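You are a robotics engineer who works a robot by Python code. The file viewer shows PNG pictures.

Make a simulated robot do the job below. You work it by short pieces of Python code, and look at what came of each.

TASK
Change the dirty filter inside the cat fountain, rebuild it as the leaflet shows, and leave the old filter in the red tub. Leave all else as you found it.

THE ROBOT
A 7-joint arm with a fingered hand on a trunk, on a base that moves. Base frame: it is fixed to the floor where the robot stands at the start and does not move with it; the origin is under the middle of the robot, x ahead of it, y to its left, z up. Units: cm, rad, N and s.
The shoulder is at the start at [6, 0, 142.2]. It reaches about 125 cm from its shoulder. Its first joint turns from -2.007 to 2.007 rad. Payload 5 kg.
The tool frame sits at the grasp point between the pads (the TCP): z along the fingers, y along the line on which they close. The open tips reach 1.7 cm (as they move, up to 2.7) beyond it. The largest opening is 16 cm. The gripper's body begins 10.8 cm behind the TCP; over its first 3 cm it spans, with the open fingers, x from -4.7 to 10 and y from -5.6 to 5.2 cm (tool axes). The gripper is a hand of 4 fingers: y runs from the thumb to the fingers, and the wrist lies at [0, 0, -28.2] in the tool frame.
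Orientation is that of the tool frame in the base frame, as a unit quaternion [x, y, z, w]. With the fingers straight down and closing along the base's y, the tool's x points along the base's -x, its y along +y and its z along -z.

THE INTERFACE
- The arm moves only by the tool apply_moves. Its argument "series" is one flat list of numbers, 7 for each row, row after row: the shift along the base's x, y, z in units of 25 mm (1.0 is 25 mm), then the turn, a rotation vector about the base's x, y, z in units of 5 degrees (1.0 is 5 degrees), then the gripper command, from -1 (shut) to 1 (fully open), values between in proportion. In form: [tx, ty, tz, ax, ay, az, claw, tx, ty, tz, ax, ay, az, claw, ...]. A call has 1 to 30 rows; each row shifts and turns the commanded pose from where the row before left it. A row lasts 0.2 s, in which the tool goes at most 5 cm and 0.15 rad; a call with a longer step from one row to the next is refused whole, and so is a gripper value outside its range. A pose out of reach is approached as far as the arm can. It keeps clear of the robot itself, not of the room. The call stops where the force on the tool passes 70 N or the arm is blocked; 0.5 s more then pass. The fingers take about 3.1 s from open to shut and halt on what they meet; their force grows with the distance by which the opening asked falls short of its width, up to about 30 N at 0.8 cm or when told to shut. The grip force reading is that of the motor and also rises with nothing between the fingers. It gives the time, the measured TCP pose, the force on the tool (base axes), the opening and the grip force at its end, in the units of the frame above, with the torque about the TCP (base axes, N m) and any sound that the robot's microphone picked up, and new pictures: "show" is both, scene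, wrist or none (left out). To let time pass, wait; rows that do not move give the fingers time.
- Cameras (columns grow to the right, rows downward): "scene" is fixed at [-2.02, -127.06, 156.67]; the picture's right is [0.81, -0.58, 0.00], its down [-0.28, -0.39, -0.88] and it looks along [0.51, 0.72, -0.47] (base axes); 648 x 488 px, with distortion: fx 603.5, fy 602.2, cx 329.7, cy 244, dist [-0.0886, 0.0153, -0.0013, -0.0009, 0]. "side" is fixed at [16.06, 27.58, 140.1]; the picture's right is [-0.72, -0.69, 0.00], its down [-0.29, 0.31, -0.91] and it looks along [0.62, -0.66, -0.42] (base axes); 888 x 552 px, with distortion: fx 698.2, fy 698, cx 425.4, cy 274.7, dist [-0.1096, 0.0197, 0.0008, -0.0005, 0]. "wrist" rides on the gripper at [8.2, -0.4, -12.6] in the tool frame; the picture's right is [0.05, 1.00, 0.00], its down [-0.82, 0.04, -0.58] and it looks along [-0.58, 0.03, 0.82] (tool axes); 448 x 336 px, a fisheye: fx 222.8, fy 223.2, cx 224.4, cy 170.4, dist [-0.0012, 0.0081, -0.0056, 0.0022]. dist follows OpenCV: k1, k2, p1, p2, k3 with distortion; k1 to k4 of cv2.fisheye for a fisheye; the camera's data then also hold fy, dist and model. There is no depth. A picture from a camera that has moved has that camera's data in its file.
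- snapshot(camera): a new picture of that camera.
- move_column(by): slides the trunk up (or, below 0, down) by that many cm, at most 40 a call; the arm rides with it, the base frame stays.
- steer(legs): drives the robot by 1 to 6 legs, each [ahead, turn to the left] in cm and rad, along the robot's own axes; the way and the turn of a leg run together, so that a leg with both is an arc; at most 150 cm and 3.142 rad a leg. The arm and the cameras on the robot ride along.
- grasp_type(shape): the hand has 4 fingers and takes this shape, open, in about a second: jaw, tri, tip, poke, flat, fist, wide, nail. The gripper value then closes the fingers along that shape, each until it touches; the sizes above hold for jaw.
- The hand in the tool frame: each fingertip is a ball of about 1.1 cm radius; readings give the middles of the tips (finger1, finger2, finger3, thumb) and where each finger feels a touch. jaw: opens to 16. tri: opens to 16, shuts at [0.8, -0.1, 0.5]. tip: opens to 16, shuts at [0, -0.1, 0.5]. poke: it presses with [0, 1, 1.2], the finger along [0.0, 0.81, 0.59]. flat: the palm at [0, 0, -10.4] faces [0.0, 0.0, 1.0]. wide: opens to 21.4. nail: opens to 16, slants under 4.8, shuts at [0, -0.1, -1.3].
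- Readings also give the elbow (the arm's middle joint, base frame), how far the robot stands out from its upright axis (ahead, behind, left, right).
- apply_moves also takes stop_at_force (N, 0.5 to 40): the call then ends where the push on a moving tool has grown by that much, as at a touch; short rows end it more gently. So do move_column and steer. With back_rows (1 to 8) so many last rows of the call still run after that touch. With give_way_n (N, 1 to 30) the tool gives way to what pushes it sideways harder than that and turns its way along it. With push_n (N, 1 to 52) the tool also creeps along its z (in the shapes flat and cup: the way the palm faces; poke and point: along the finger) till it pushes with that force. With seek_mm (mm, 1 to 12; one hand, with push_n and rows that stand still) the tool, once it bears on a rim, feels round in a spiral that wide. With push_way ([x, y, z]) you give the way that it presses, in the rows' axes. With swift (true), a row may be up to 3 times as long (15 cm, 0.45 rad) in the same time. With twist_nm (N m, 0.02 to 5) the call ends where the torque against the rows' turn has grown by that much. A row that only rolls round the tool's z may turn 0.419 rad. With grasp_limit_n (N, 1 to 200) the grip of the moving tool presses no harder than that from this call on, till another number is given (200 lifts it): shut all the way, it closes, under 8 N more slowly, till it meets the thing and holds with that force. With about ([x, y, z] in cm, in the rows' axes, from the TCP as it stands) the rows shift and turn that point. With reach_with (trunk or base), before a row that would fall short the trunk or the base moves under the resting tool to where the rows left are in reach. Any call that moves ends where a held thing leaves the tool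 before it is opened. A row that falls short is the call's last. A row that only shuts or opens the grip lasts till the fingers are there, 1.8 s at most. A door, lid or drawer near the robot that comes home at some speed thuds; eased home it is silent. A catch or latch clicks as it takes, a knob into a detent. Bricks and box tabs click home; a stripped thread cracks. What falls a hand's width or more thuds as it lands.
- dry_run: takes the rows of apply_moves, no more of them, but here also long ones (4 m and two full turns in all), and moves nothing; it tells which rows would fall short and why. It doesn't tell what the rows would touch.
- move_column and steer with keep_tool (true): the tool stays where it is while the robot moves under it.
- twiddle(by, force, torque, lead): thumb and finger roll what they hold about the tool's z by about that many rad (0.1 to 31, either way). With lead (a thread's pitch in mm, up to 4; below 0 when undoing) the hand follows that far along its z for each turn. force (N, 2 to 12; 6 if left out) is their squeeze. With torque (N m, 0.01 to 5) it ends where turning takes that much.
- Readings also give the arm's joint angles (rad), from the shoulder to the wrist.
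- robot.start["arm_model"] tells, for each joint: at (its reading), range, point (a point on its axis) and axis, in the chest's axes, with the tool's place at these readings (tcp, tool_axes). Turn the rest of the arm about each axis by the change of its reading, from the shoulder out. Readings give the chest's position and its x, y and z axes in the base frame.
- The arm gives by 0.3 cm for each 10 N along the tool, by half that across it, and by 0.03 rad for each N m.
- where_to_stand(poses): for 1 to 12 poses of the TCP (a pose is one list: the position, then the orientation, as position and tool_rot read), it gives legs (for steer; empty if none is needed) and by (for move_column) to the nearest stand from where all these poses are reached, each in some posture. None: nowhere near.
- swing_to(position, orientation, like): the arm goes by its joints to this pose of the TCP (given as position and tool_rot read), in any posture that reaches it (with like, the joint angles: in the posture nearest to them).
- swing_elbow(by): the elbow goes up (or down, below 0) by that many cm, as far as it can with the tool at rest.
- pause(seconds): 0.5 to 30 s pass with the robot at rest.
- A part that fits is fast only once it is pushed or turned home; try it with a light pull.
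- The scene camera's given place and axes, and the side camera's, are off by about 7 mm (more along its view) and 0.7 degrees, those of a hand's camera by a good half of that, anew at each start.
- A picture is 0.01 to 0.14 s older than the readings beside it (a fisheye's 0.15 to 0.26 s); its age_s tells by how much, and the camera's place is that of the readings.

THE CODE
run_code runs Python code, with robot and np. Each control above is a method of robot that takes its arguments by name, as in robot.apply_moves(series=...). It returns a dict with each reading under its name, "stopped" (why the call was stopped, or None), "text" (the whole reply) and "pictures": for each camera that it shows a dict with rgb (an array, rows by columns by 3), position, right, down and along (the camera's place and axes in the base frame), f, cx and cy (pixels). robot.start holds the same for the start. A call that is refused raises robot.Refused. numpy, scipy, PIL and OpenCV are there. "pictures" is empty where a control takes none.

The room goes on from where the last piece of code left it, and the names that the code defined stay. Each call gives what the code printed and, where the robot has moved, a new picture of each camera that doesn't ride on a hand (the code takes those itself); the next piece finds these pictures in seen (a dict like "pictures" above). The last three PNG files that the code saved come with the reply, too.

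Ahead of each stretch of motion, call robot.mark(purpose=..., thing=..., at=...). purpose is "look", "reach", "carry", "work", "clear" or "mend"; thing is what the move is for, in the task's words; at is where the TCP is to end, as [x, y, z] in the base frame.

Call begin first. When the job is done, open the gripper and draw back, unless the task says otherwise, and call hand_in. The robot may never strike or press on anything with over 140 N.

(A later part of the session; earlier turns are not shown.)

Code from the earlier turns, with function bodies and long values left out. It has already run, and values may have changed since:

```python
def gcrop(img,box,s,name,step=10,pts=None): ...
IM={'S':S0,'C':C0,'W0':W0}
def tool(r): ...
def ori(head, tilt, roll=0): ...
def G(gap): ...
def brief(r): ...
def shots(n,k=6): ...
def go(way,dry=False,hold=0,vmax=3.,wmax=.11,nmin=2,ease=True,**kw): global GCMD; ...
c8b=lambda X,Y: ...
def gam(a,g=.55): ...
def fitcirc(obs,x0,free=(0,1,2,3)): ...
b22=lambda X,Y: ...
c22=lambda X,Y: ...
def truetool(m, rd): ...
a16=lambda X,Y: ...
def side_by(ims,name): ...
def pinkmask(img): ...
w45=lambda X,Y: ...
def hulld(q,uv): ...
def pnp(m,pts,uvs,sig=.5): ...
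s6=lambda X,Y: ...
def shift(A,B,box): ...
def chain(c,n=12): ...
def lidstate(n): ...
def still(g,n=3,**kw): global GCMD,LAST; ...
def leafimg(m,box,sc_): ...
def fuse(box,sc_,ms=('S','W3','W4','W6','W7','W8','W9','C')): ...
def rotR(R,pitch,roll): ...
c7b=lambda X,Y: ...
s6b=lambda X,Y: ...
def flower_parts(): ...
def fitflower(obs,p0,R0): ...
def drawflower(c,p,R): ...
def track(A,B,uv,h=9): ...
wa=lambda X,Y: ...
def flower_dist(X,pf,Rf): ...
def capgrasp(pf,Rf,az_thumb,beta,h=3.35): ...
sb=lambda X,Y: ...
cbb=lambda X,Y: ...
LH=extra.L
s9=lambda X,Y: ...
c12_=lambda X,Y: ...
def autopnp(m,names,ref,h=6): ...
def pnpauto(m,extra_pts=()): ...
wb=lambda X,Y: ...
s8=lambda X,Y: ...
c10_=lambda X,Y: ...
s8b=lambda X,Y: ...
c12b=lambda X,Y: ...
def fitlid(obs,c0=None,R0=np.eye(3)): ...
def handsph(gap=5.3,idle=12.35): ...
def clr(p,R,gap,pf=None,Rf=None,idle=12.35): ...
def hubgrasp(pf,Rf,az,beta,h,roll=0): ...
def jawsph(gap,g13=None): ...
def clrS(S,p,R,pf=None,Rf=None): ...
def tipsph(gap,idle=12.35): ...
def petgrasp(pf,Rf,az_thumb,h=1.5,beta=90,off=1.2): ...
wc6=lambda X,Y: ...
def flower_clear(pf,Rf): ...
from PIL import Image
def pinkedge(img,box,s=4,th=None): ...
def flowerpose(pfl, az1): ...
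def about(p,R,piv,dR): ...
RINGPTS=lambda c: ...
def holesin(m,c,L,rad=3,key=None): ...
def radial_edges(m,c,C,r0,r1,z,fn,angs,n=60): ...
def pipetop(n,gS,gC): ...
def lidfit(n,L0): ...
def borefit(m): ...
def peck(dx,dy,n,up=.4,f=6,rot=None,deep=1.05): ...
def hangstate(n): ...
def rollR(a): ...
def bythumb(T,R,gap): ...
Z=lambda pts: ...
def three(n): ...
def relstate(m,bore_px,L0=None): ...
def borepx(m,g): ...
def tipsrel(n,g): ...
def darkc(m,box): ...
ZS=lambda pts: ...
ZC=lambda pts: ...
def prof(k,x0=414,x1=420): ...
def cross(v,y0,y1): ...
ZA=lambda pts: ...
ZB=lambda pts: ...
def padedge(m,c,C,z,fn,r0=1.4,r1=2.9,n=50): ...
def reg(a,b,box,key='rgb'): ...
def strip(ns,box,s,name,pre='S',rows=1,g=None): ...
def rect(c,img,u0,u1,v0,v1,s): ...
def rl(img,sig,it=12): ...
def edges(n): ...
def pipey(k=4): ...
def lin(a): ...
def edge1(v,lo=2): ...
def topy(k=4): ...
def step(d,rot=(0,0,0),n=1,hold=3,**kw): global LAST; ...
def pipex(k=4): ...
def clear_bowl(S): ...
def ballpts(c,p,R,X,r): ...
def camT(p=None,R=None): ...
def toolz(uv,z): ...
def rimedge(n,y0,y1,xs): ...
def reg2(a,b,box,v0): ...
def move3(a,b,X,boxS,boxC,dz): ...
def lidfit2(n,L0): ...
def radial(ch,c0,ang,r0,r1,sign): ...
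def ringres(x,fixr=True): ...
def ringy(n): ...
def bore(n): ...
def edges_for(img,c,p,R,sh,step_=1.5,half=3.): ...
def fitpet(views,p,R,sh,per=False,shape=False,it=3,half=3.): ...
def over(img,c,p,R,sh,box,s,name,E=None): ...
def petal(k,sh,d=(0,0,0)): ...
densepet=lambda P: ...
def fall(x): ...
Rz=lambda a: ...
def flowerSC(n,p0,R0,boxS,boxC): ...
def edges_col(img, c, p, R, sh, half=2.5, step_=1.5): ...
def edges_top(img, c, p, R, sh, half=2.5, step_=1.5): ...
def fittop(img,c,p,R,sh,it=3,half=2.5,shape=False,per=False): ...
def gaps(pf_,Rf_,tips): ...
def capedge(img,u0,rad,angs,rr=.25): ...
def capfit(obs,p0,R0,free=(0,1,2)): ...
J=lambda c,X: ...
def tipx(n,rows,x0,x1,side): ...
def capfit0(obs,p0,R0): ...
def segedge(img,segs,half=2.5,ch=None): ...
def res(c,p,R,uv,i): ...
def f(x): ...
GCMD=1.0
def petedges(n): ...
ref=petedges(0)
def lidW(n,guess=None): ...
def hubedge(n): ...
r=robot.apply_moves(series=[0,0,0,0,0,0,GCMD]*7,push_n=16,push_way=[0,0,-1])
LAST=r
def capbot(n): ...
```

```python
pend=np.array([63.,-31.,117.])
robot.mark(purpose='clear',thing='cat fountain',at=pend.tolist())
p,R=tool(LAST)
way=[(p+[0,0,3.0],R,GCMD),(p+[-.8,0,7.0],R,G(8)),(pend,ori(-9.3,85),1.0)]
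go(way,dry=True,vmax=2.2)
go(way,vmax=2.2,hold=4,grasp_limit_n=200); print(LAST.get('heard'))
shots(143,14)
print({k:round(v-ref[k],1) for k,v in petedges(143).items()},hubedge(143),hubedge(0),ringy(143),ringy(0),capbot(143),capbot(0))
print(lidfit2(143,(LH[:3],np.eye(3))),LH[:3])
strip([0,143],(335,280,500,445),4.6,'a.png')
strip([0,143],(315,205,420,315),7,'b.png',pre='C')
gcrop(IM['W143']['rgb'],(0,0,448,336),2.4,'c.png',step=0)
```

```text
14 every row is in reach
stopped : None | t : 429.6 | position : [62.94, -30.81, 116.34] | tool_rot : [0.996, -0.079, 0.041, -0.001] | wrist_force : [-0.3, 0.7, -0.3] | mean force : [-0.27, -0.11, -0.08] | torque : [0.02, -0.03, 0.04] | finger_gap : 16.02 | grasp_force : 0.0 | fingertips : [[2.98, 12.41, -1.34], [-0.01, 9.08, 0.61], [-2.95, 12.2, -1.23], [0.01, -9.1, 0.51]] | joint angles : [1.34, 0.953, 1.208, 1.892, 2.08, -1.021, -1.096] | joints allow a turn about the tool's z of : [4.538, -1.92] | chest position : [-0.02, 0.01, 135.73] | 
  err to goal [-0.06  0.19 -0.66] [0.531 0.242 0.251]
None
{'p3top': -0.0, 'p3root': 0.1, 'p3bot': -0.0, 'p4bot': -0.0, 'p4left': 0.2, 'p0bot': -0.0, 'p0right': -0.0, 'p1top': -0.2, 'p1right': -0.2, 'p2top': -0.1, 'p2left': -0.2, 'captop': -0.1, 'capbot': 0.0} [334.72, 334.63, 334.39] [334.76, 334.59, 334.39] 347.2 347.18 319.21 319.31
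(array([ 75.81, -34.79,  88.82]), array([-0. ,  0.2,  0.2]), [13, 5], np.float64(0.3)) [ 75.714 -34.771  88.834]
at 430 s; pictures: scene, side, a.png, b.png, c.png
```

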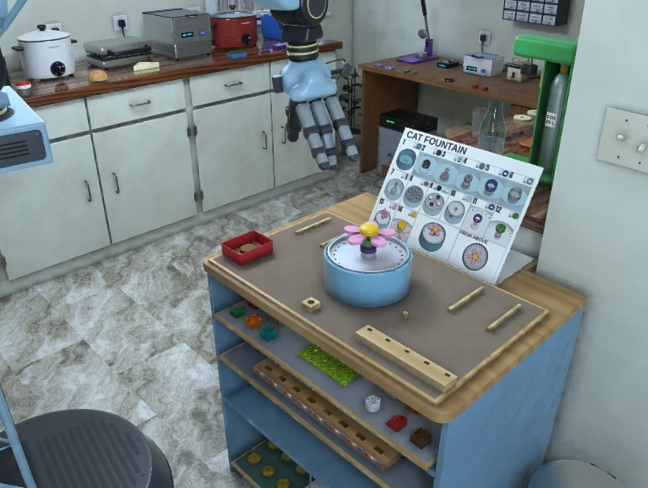

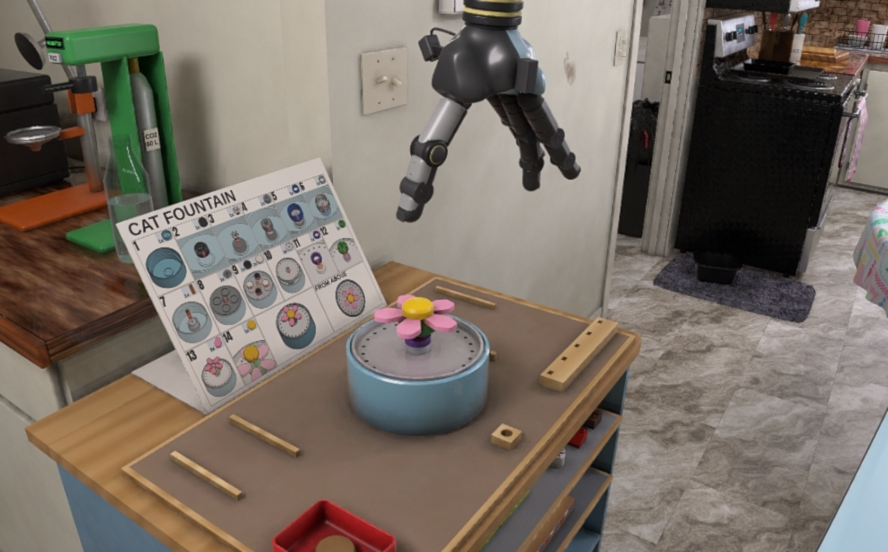

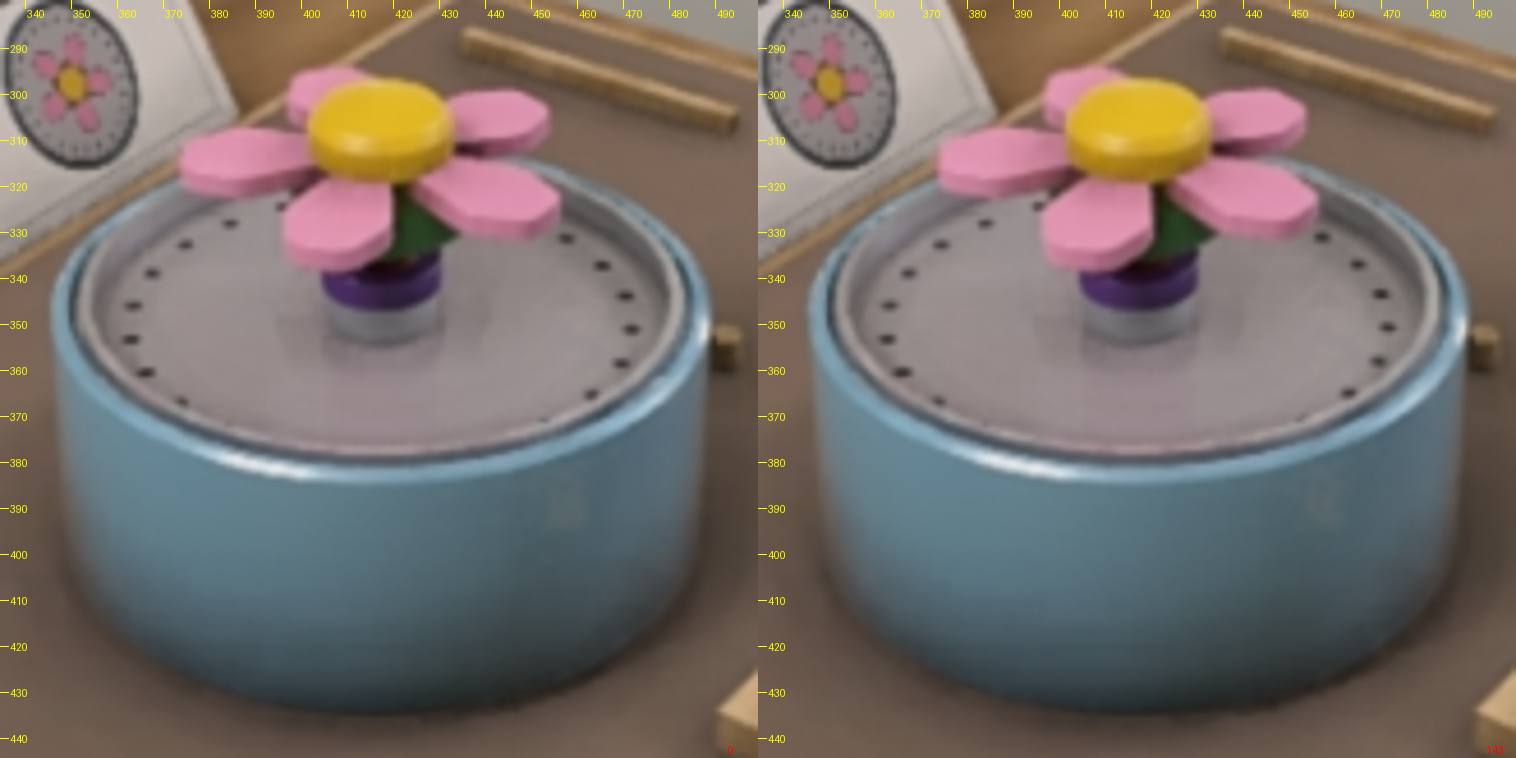

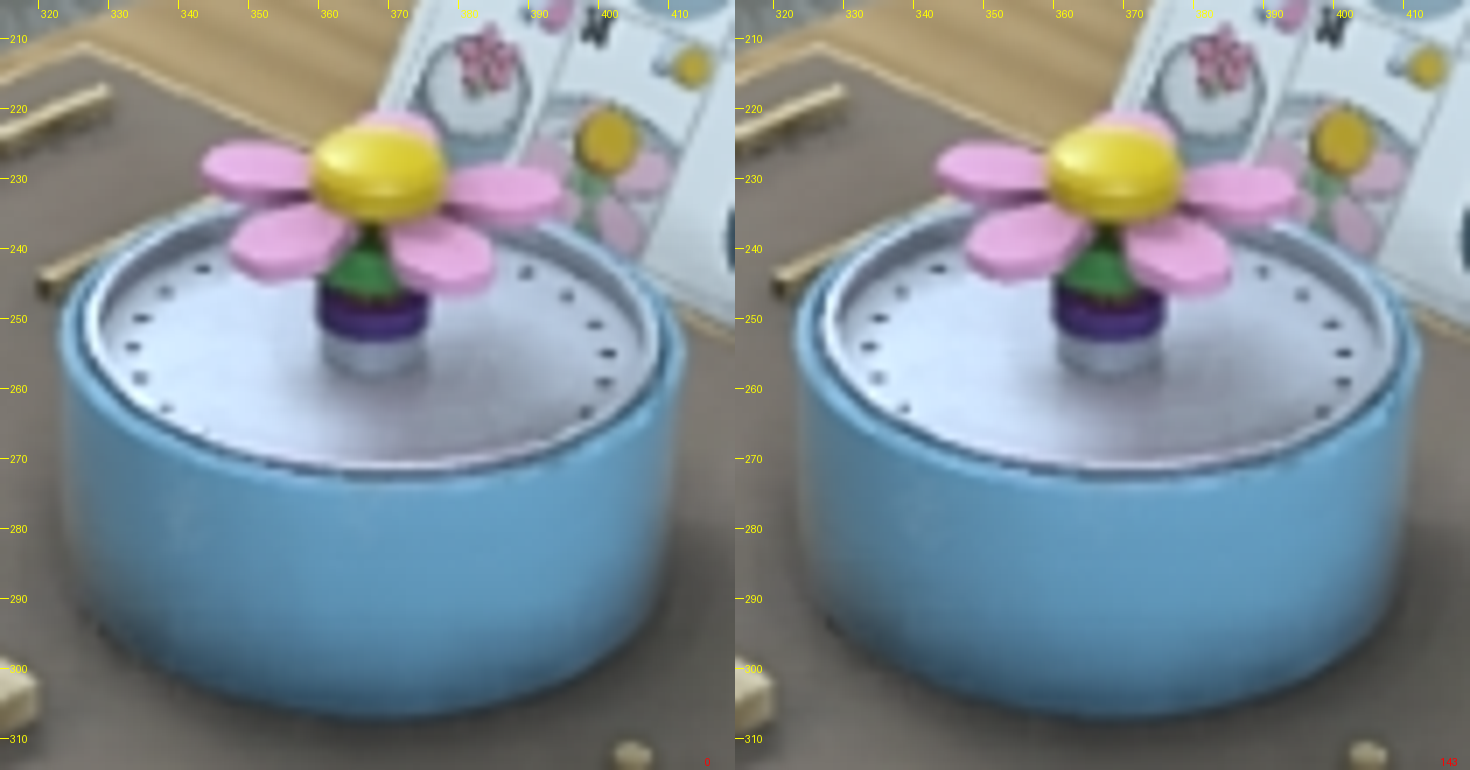

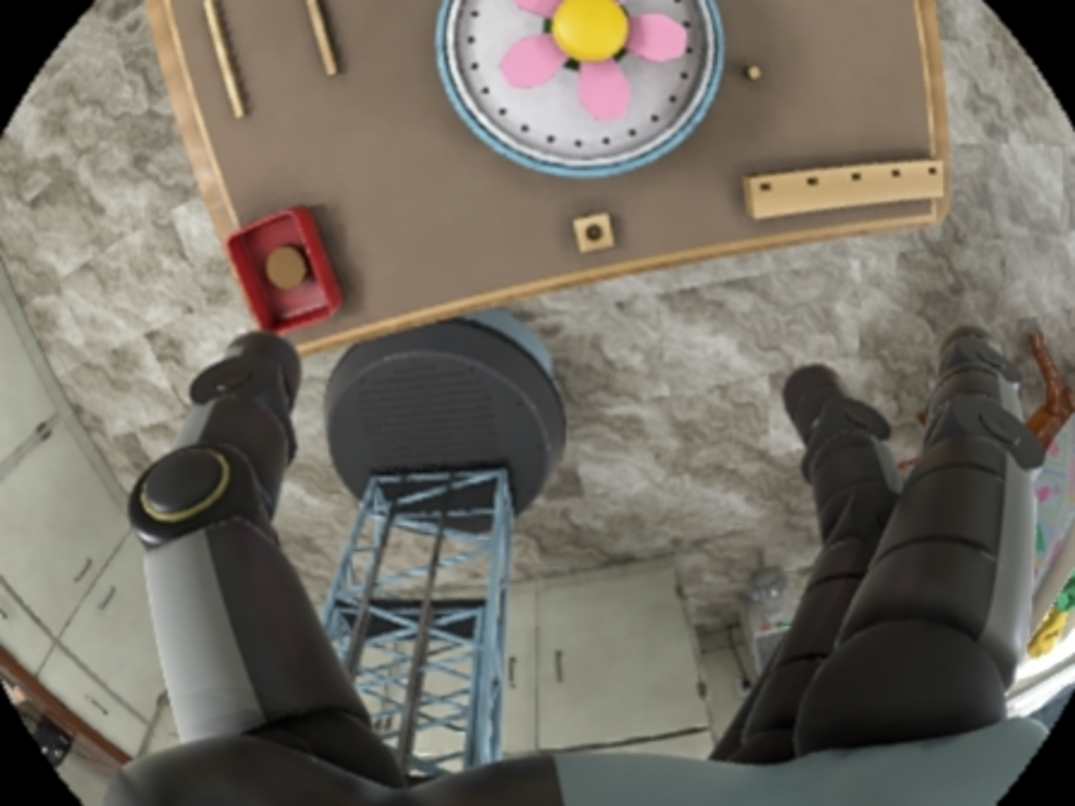

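```python
for m,box,name in (('S',(0,140,660,552),'a.png'),('C',(180,110,600,488),'b.png')):
    a=IM[m+'0']['rgb']; b=IM[m+'143']['rgb']; d=np.abs(a.astype(float)-b.astype(float)).max(2)
    D=np.repeat(np.clip(d*4,0,255).astype(np.uint8)[...,None],3,2)
    x0,y0,x1,y1=box
    Image.fromarray(np.concatenate([x[y0:y1,x0:x1] for x in (a,b,D)],1)).save(name)
print(LAST['finger_gap'],LAST['position'],LAST.get('touch'))
```

```text
16.02 [62.94, -30.81, 116.34] None
at 430 s; pictures: a.png, b.png
```

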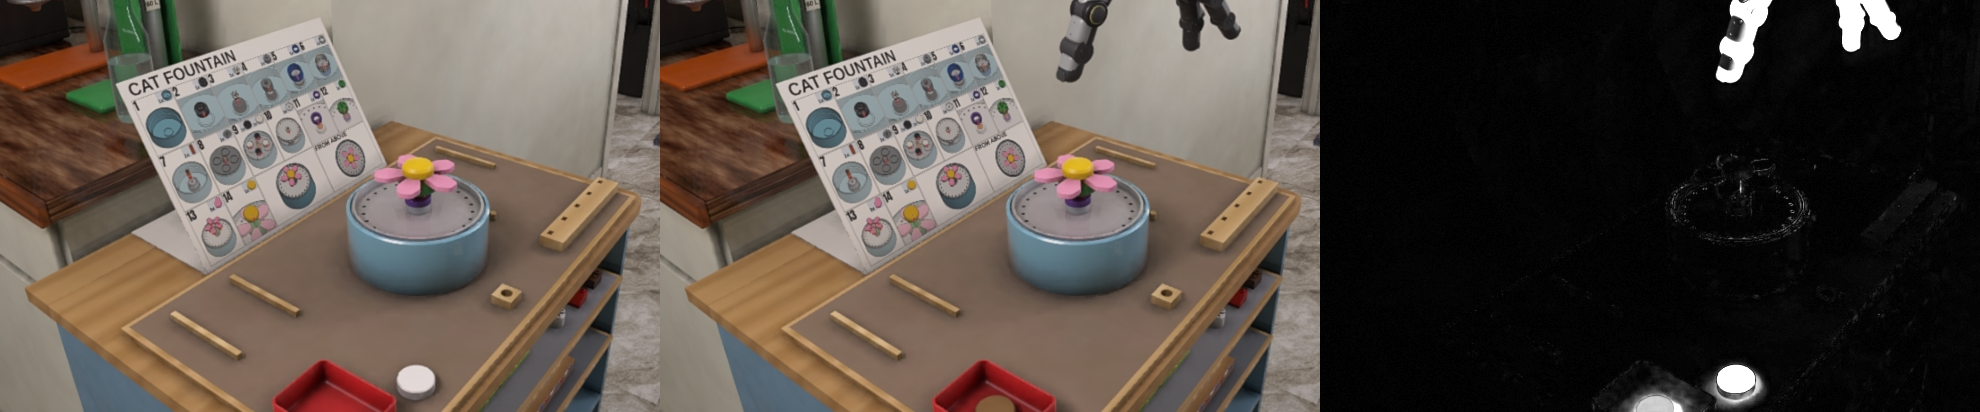

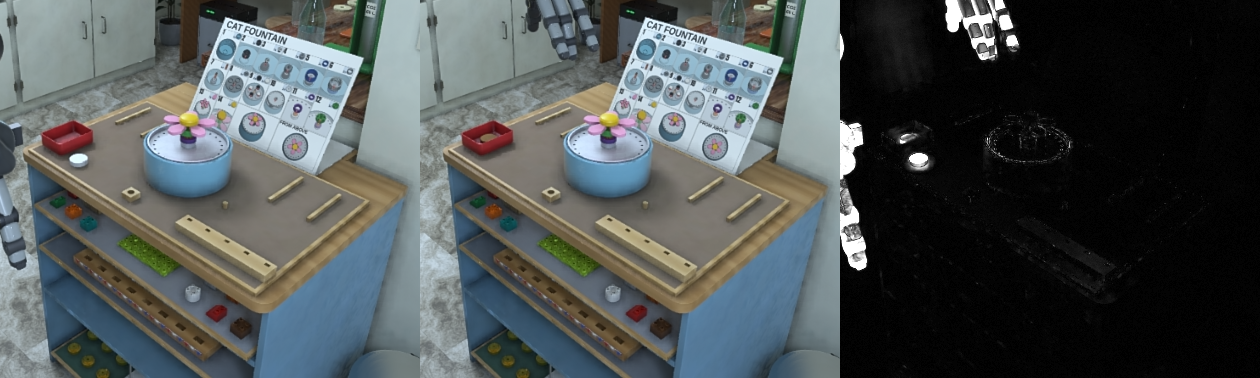

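Request:
hand_in()

```text
Handed in.
```

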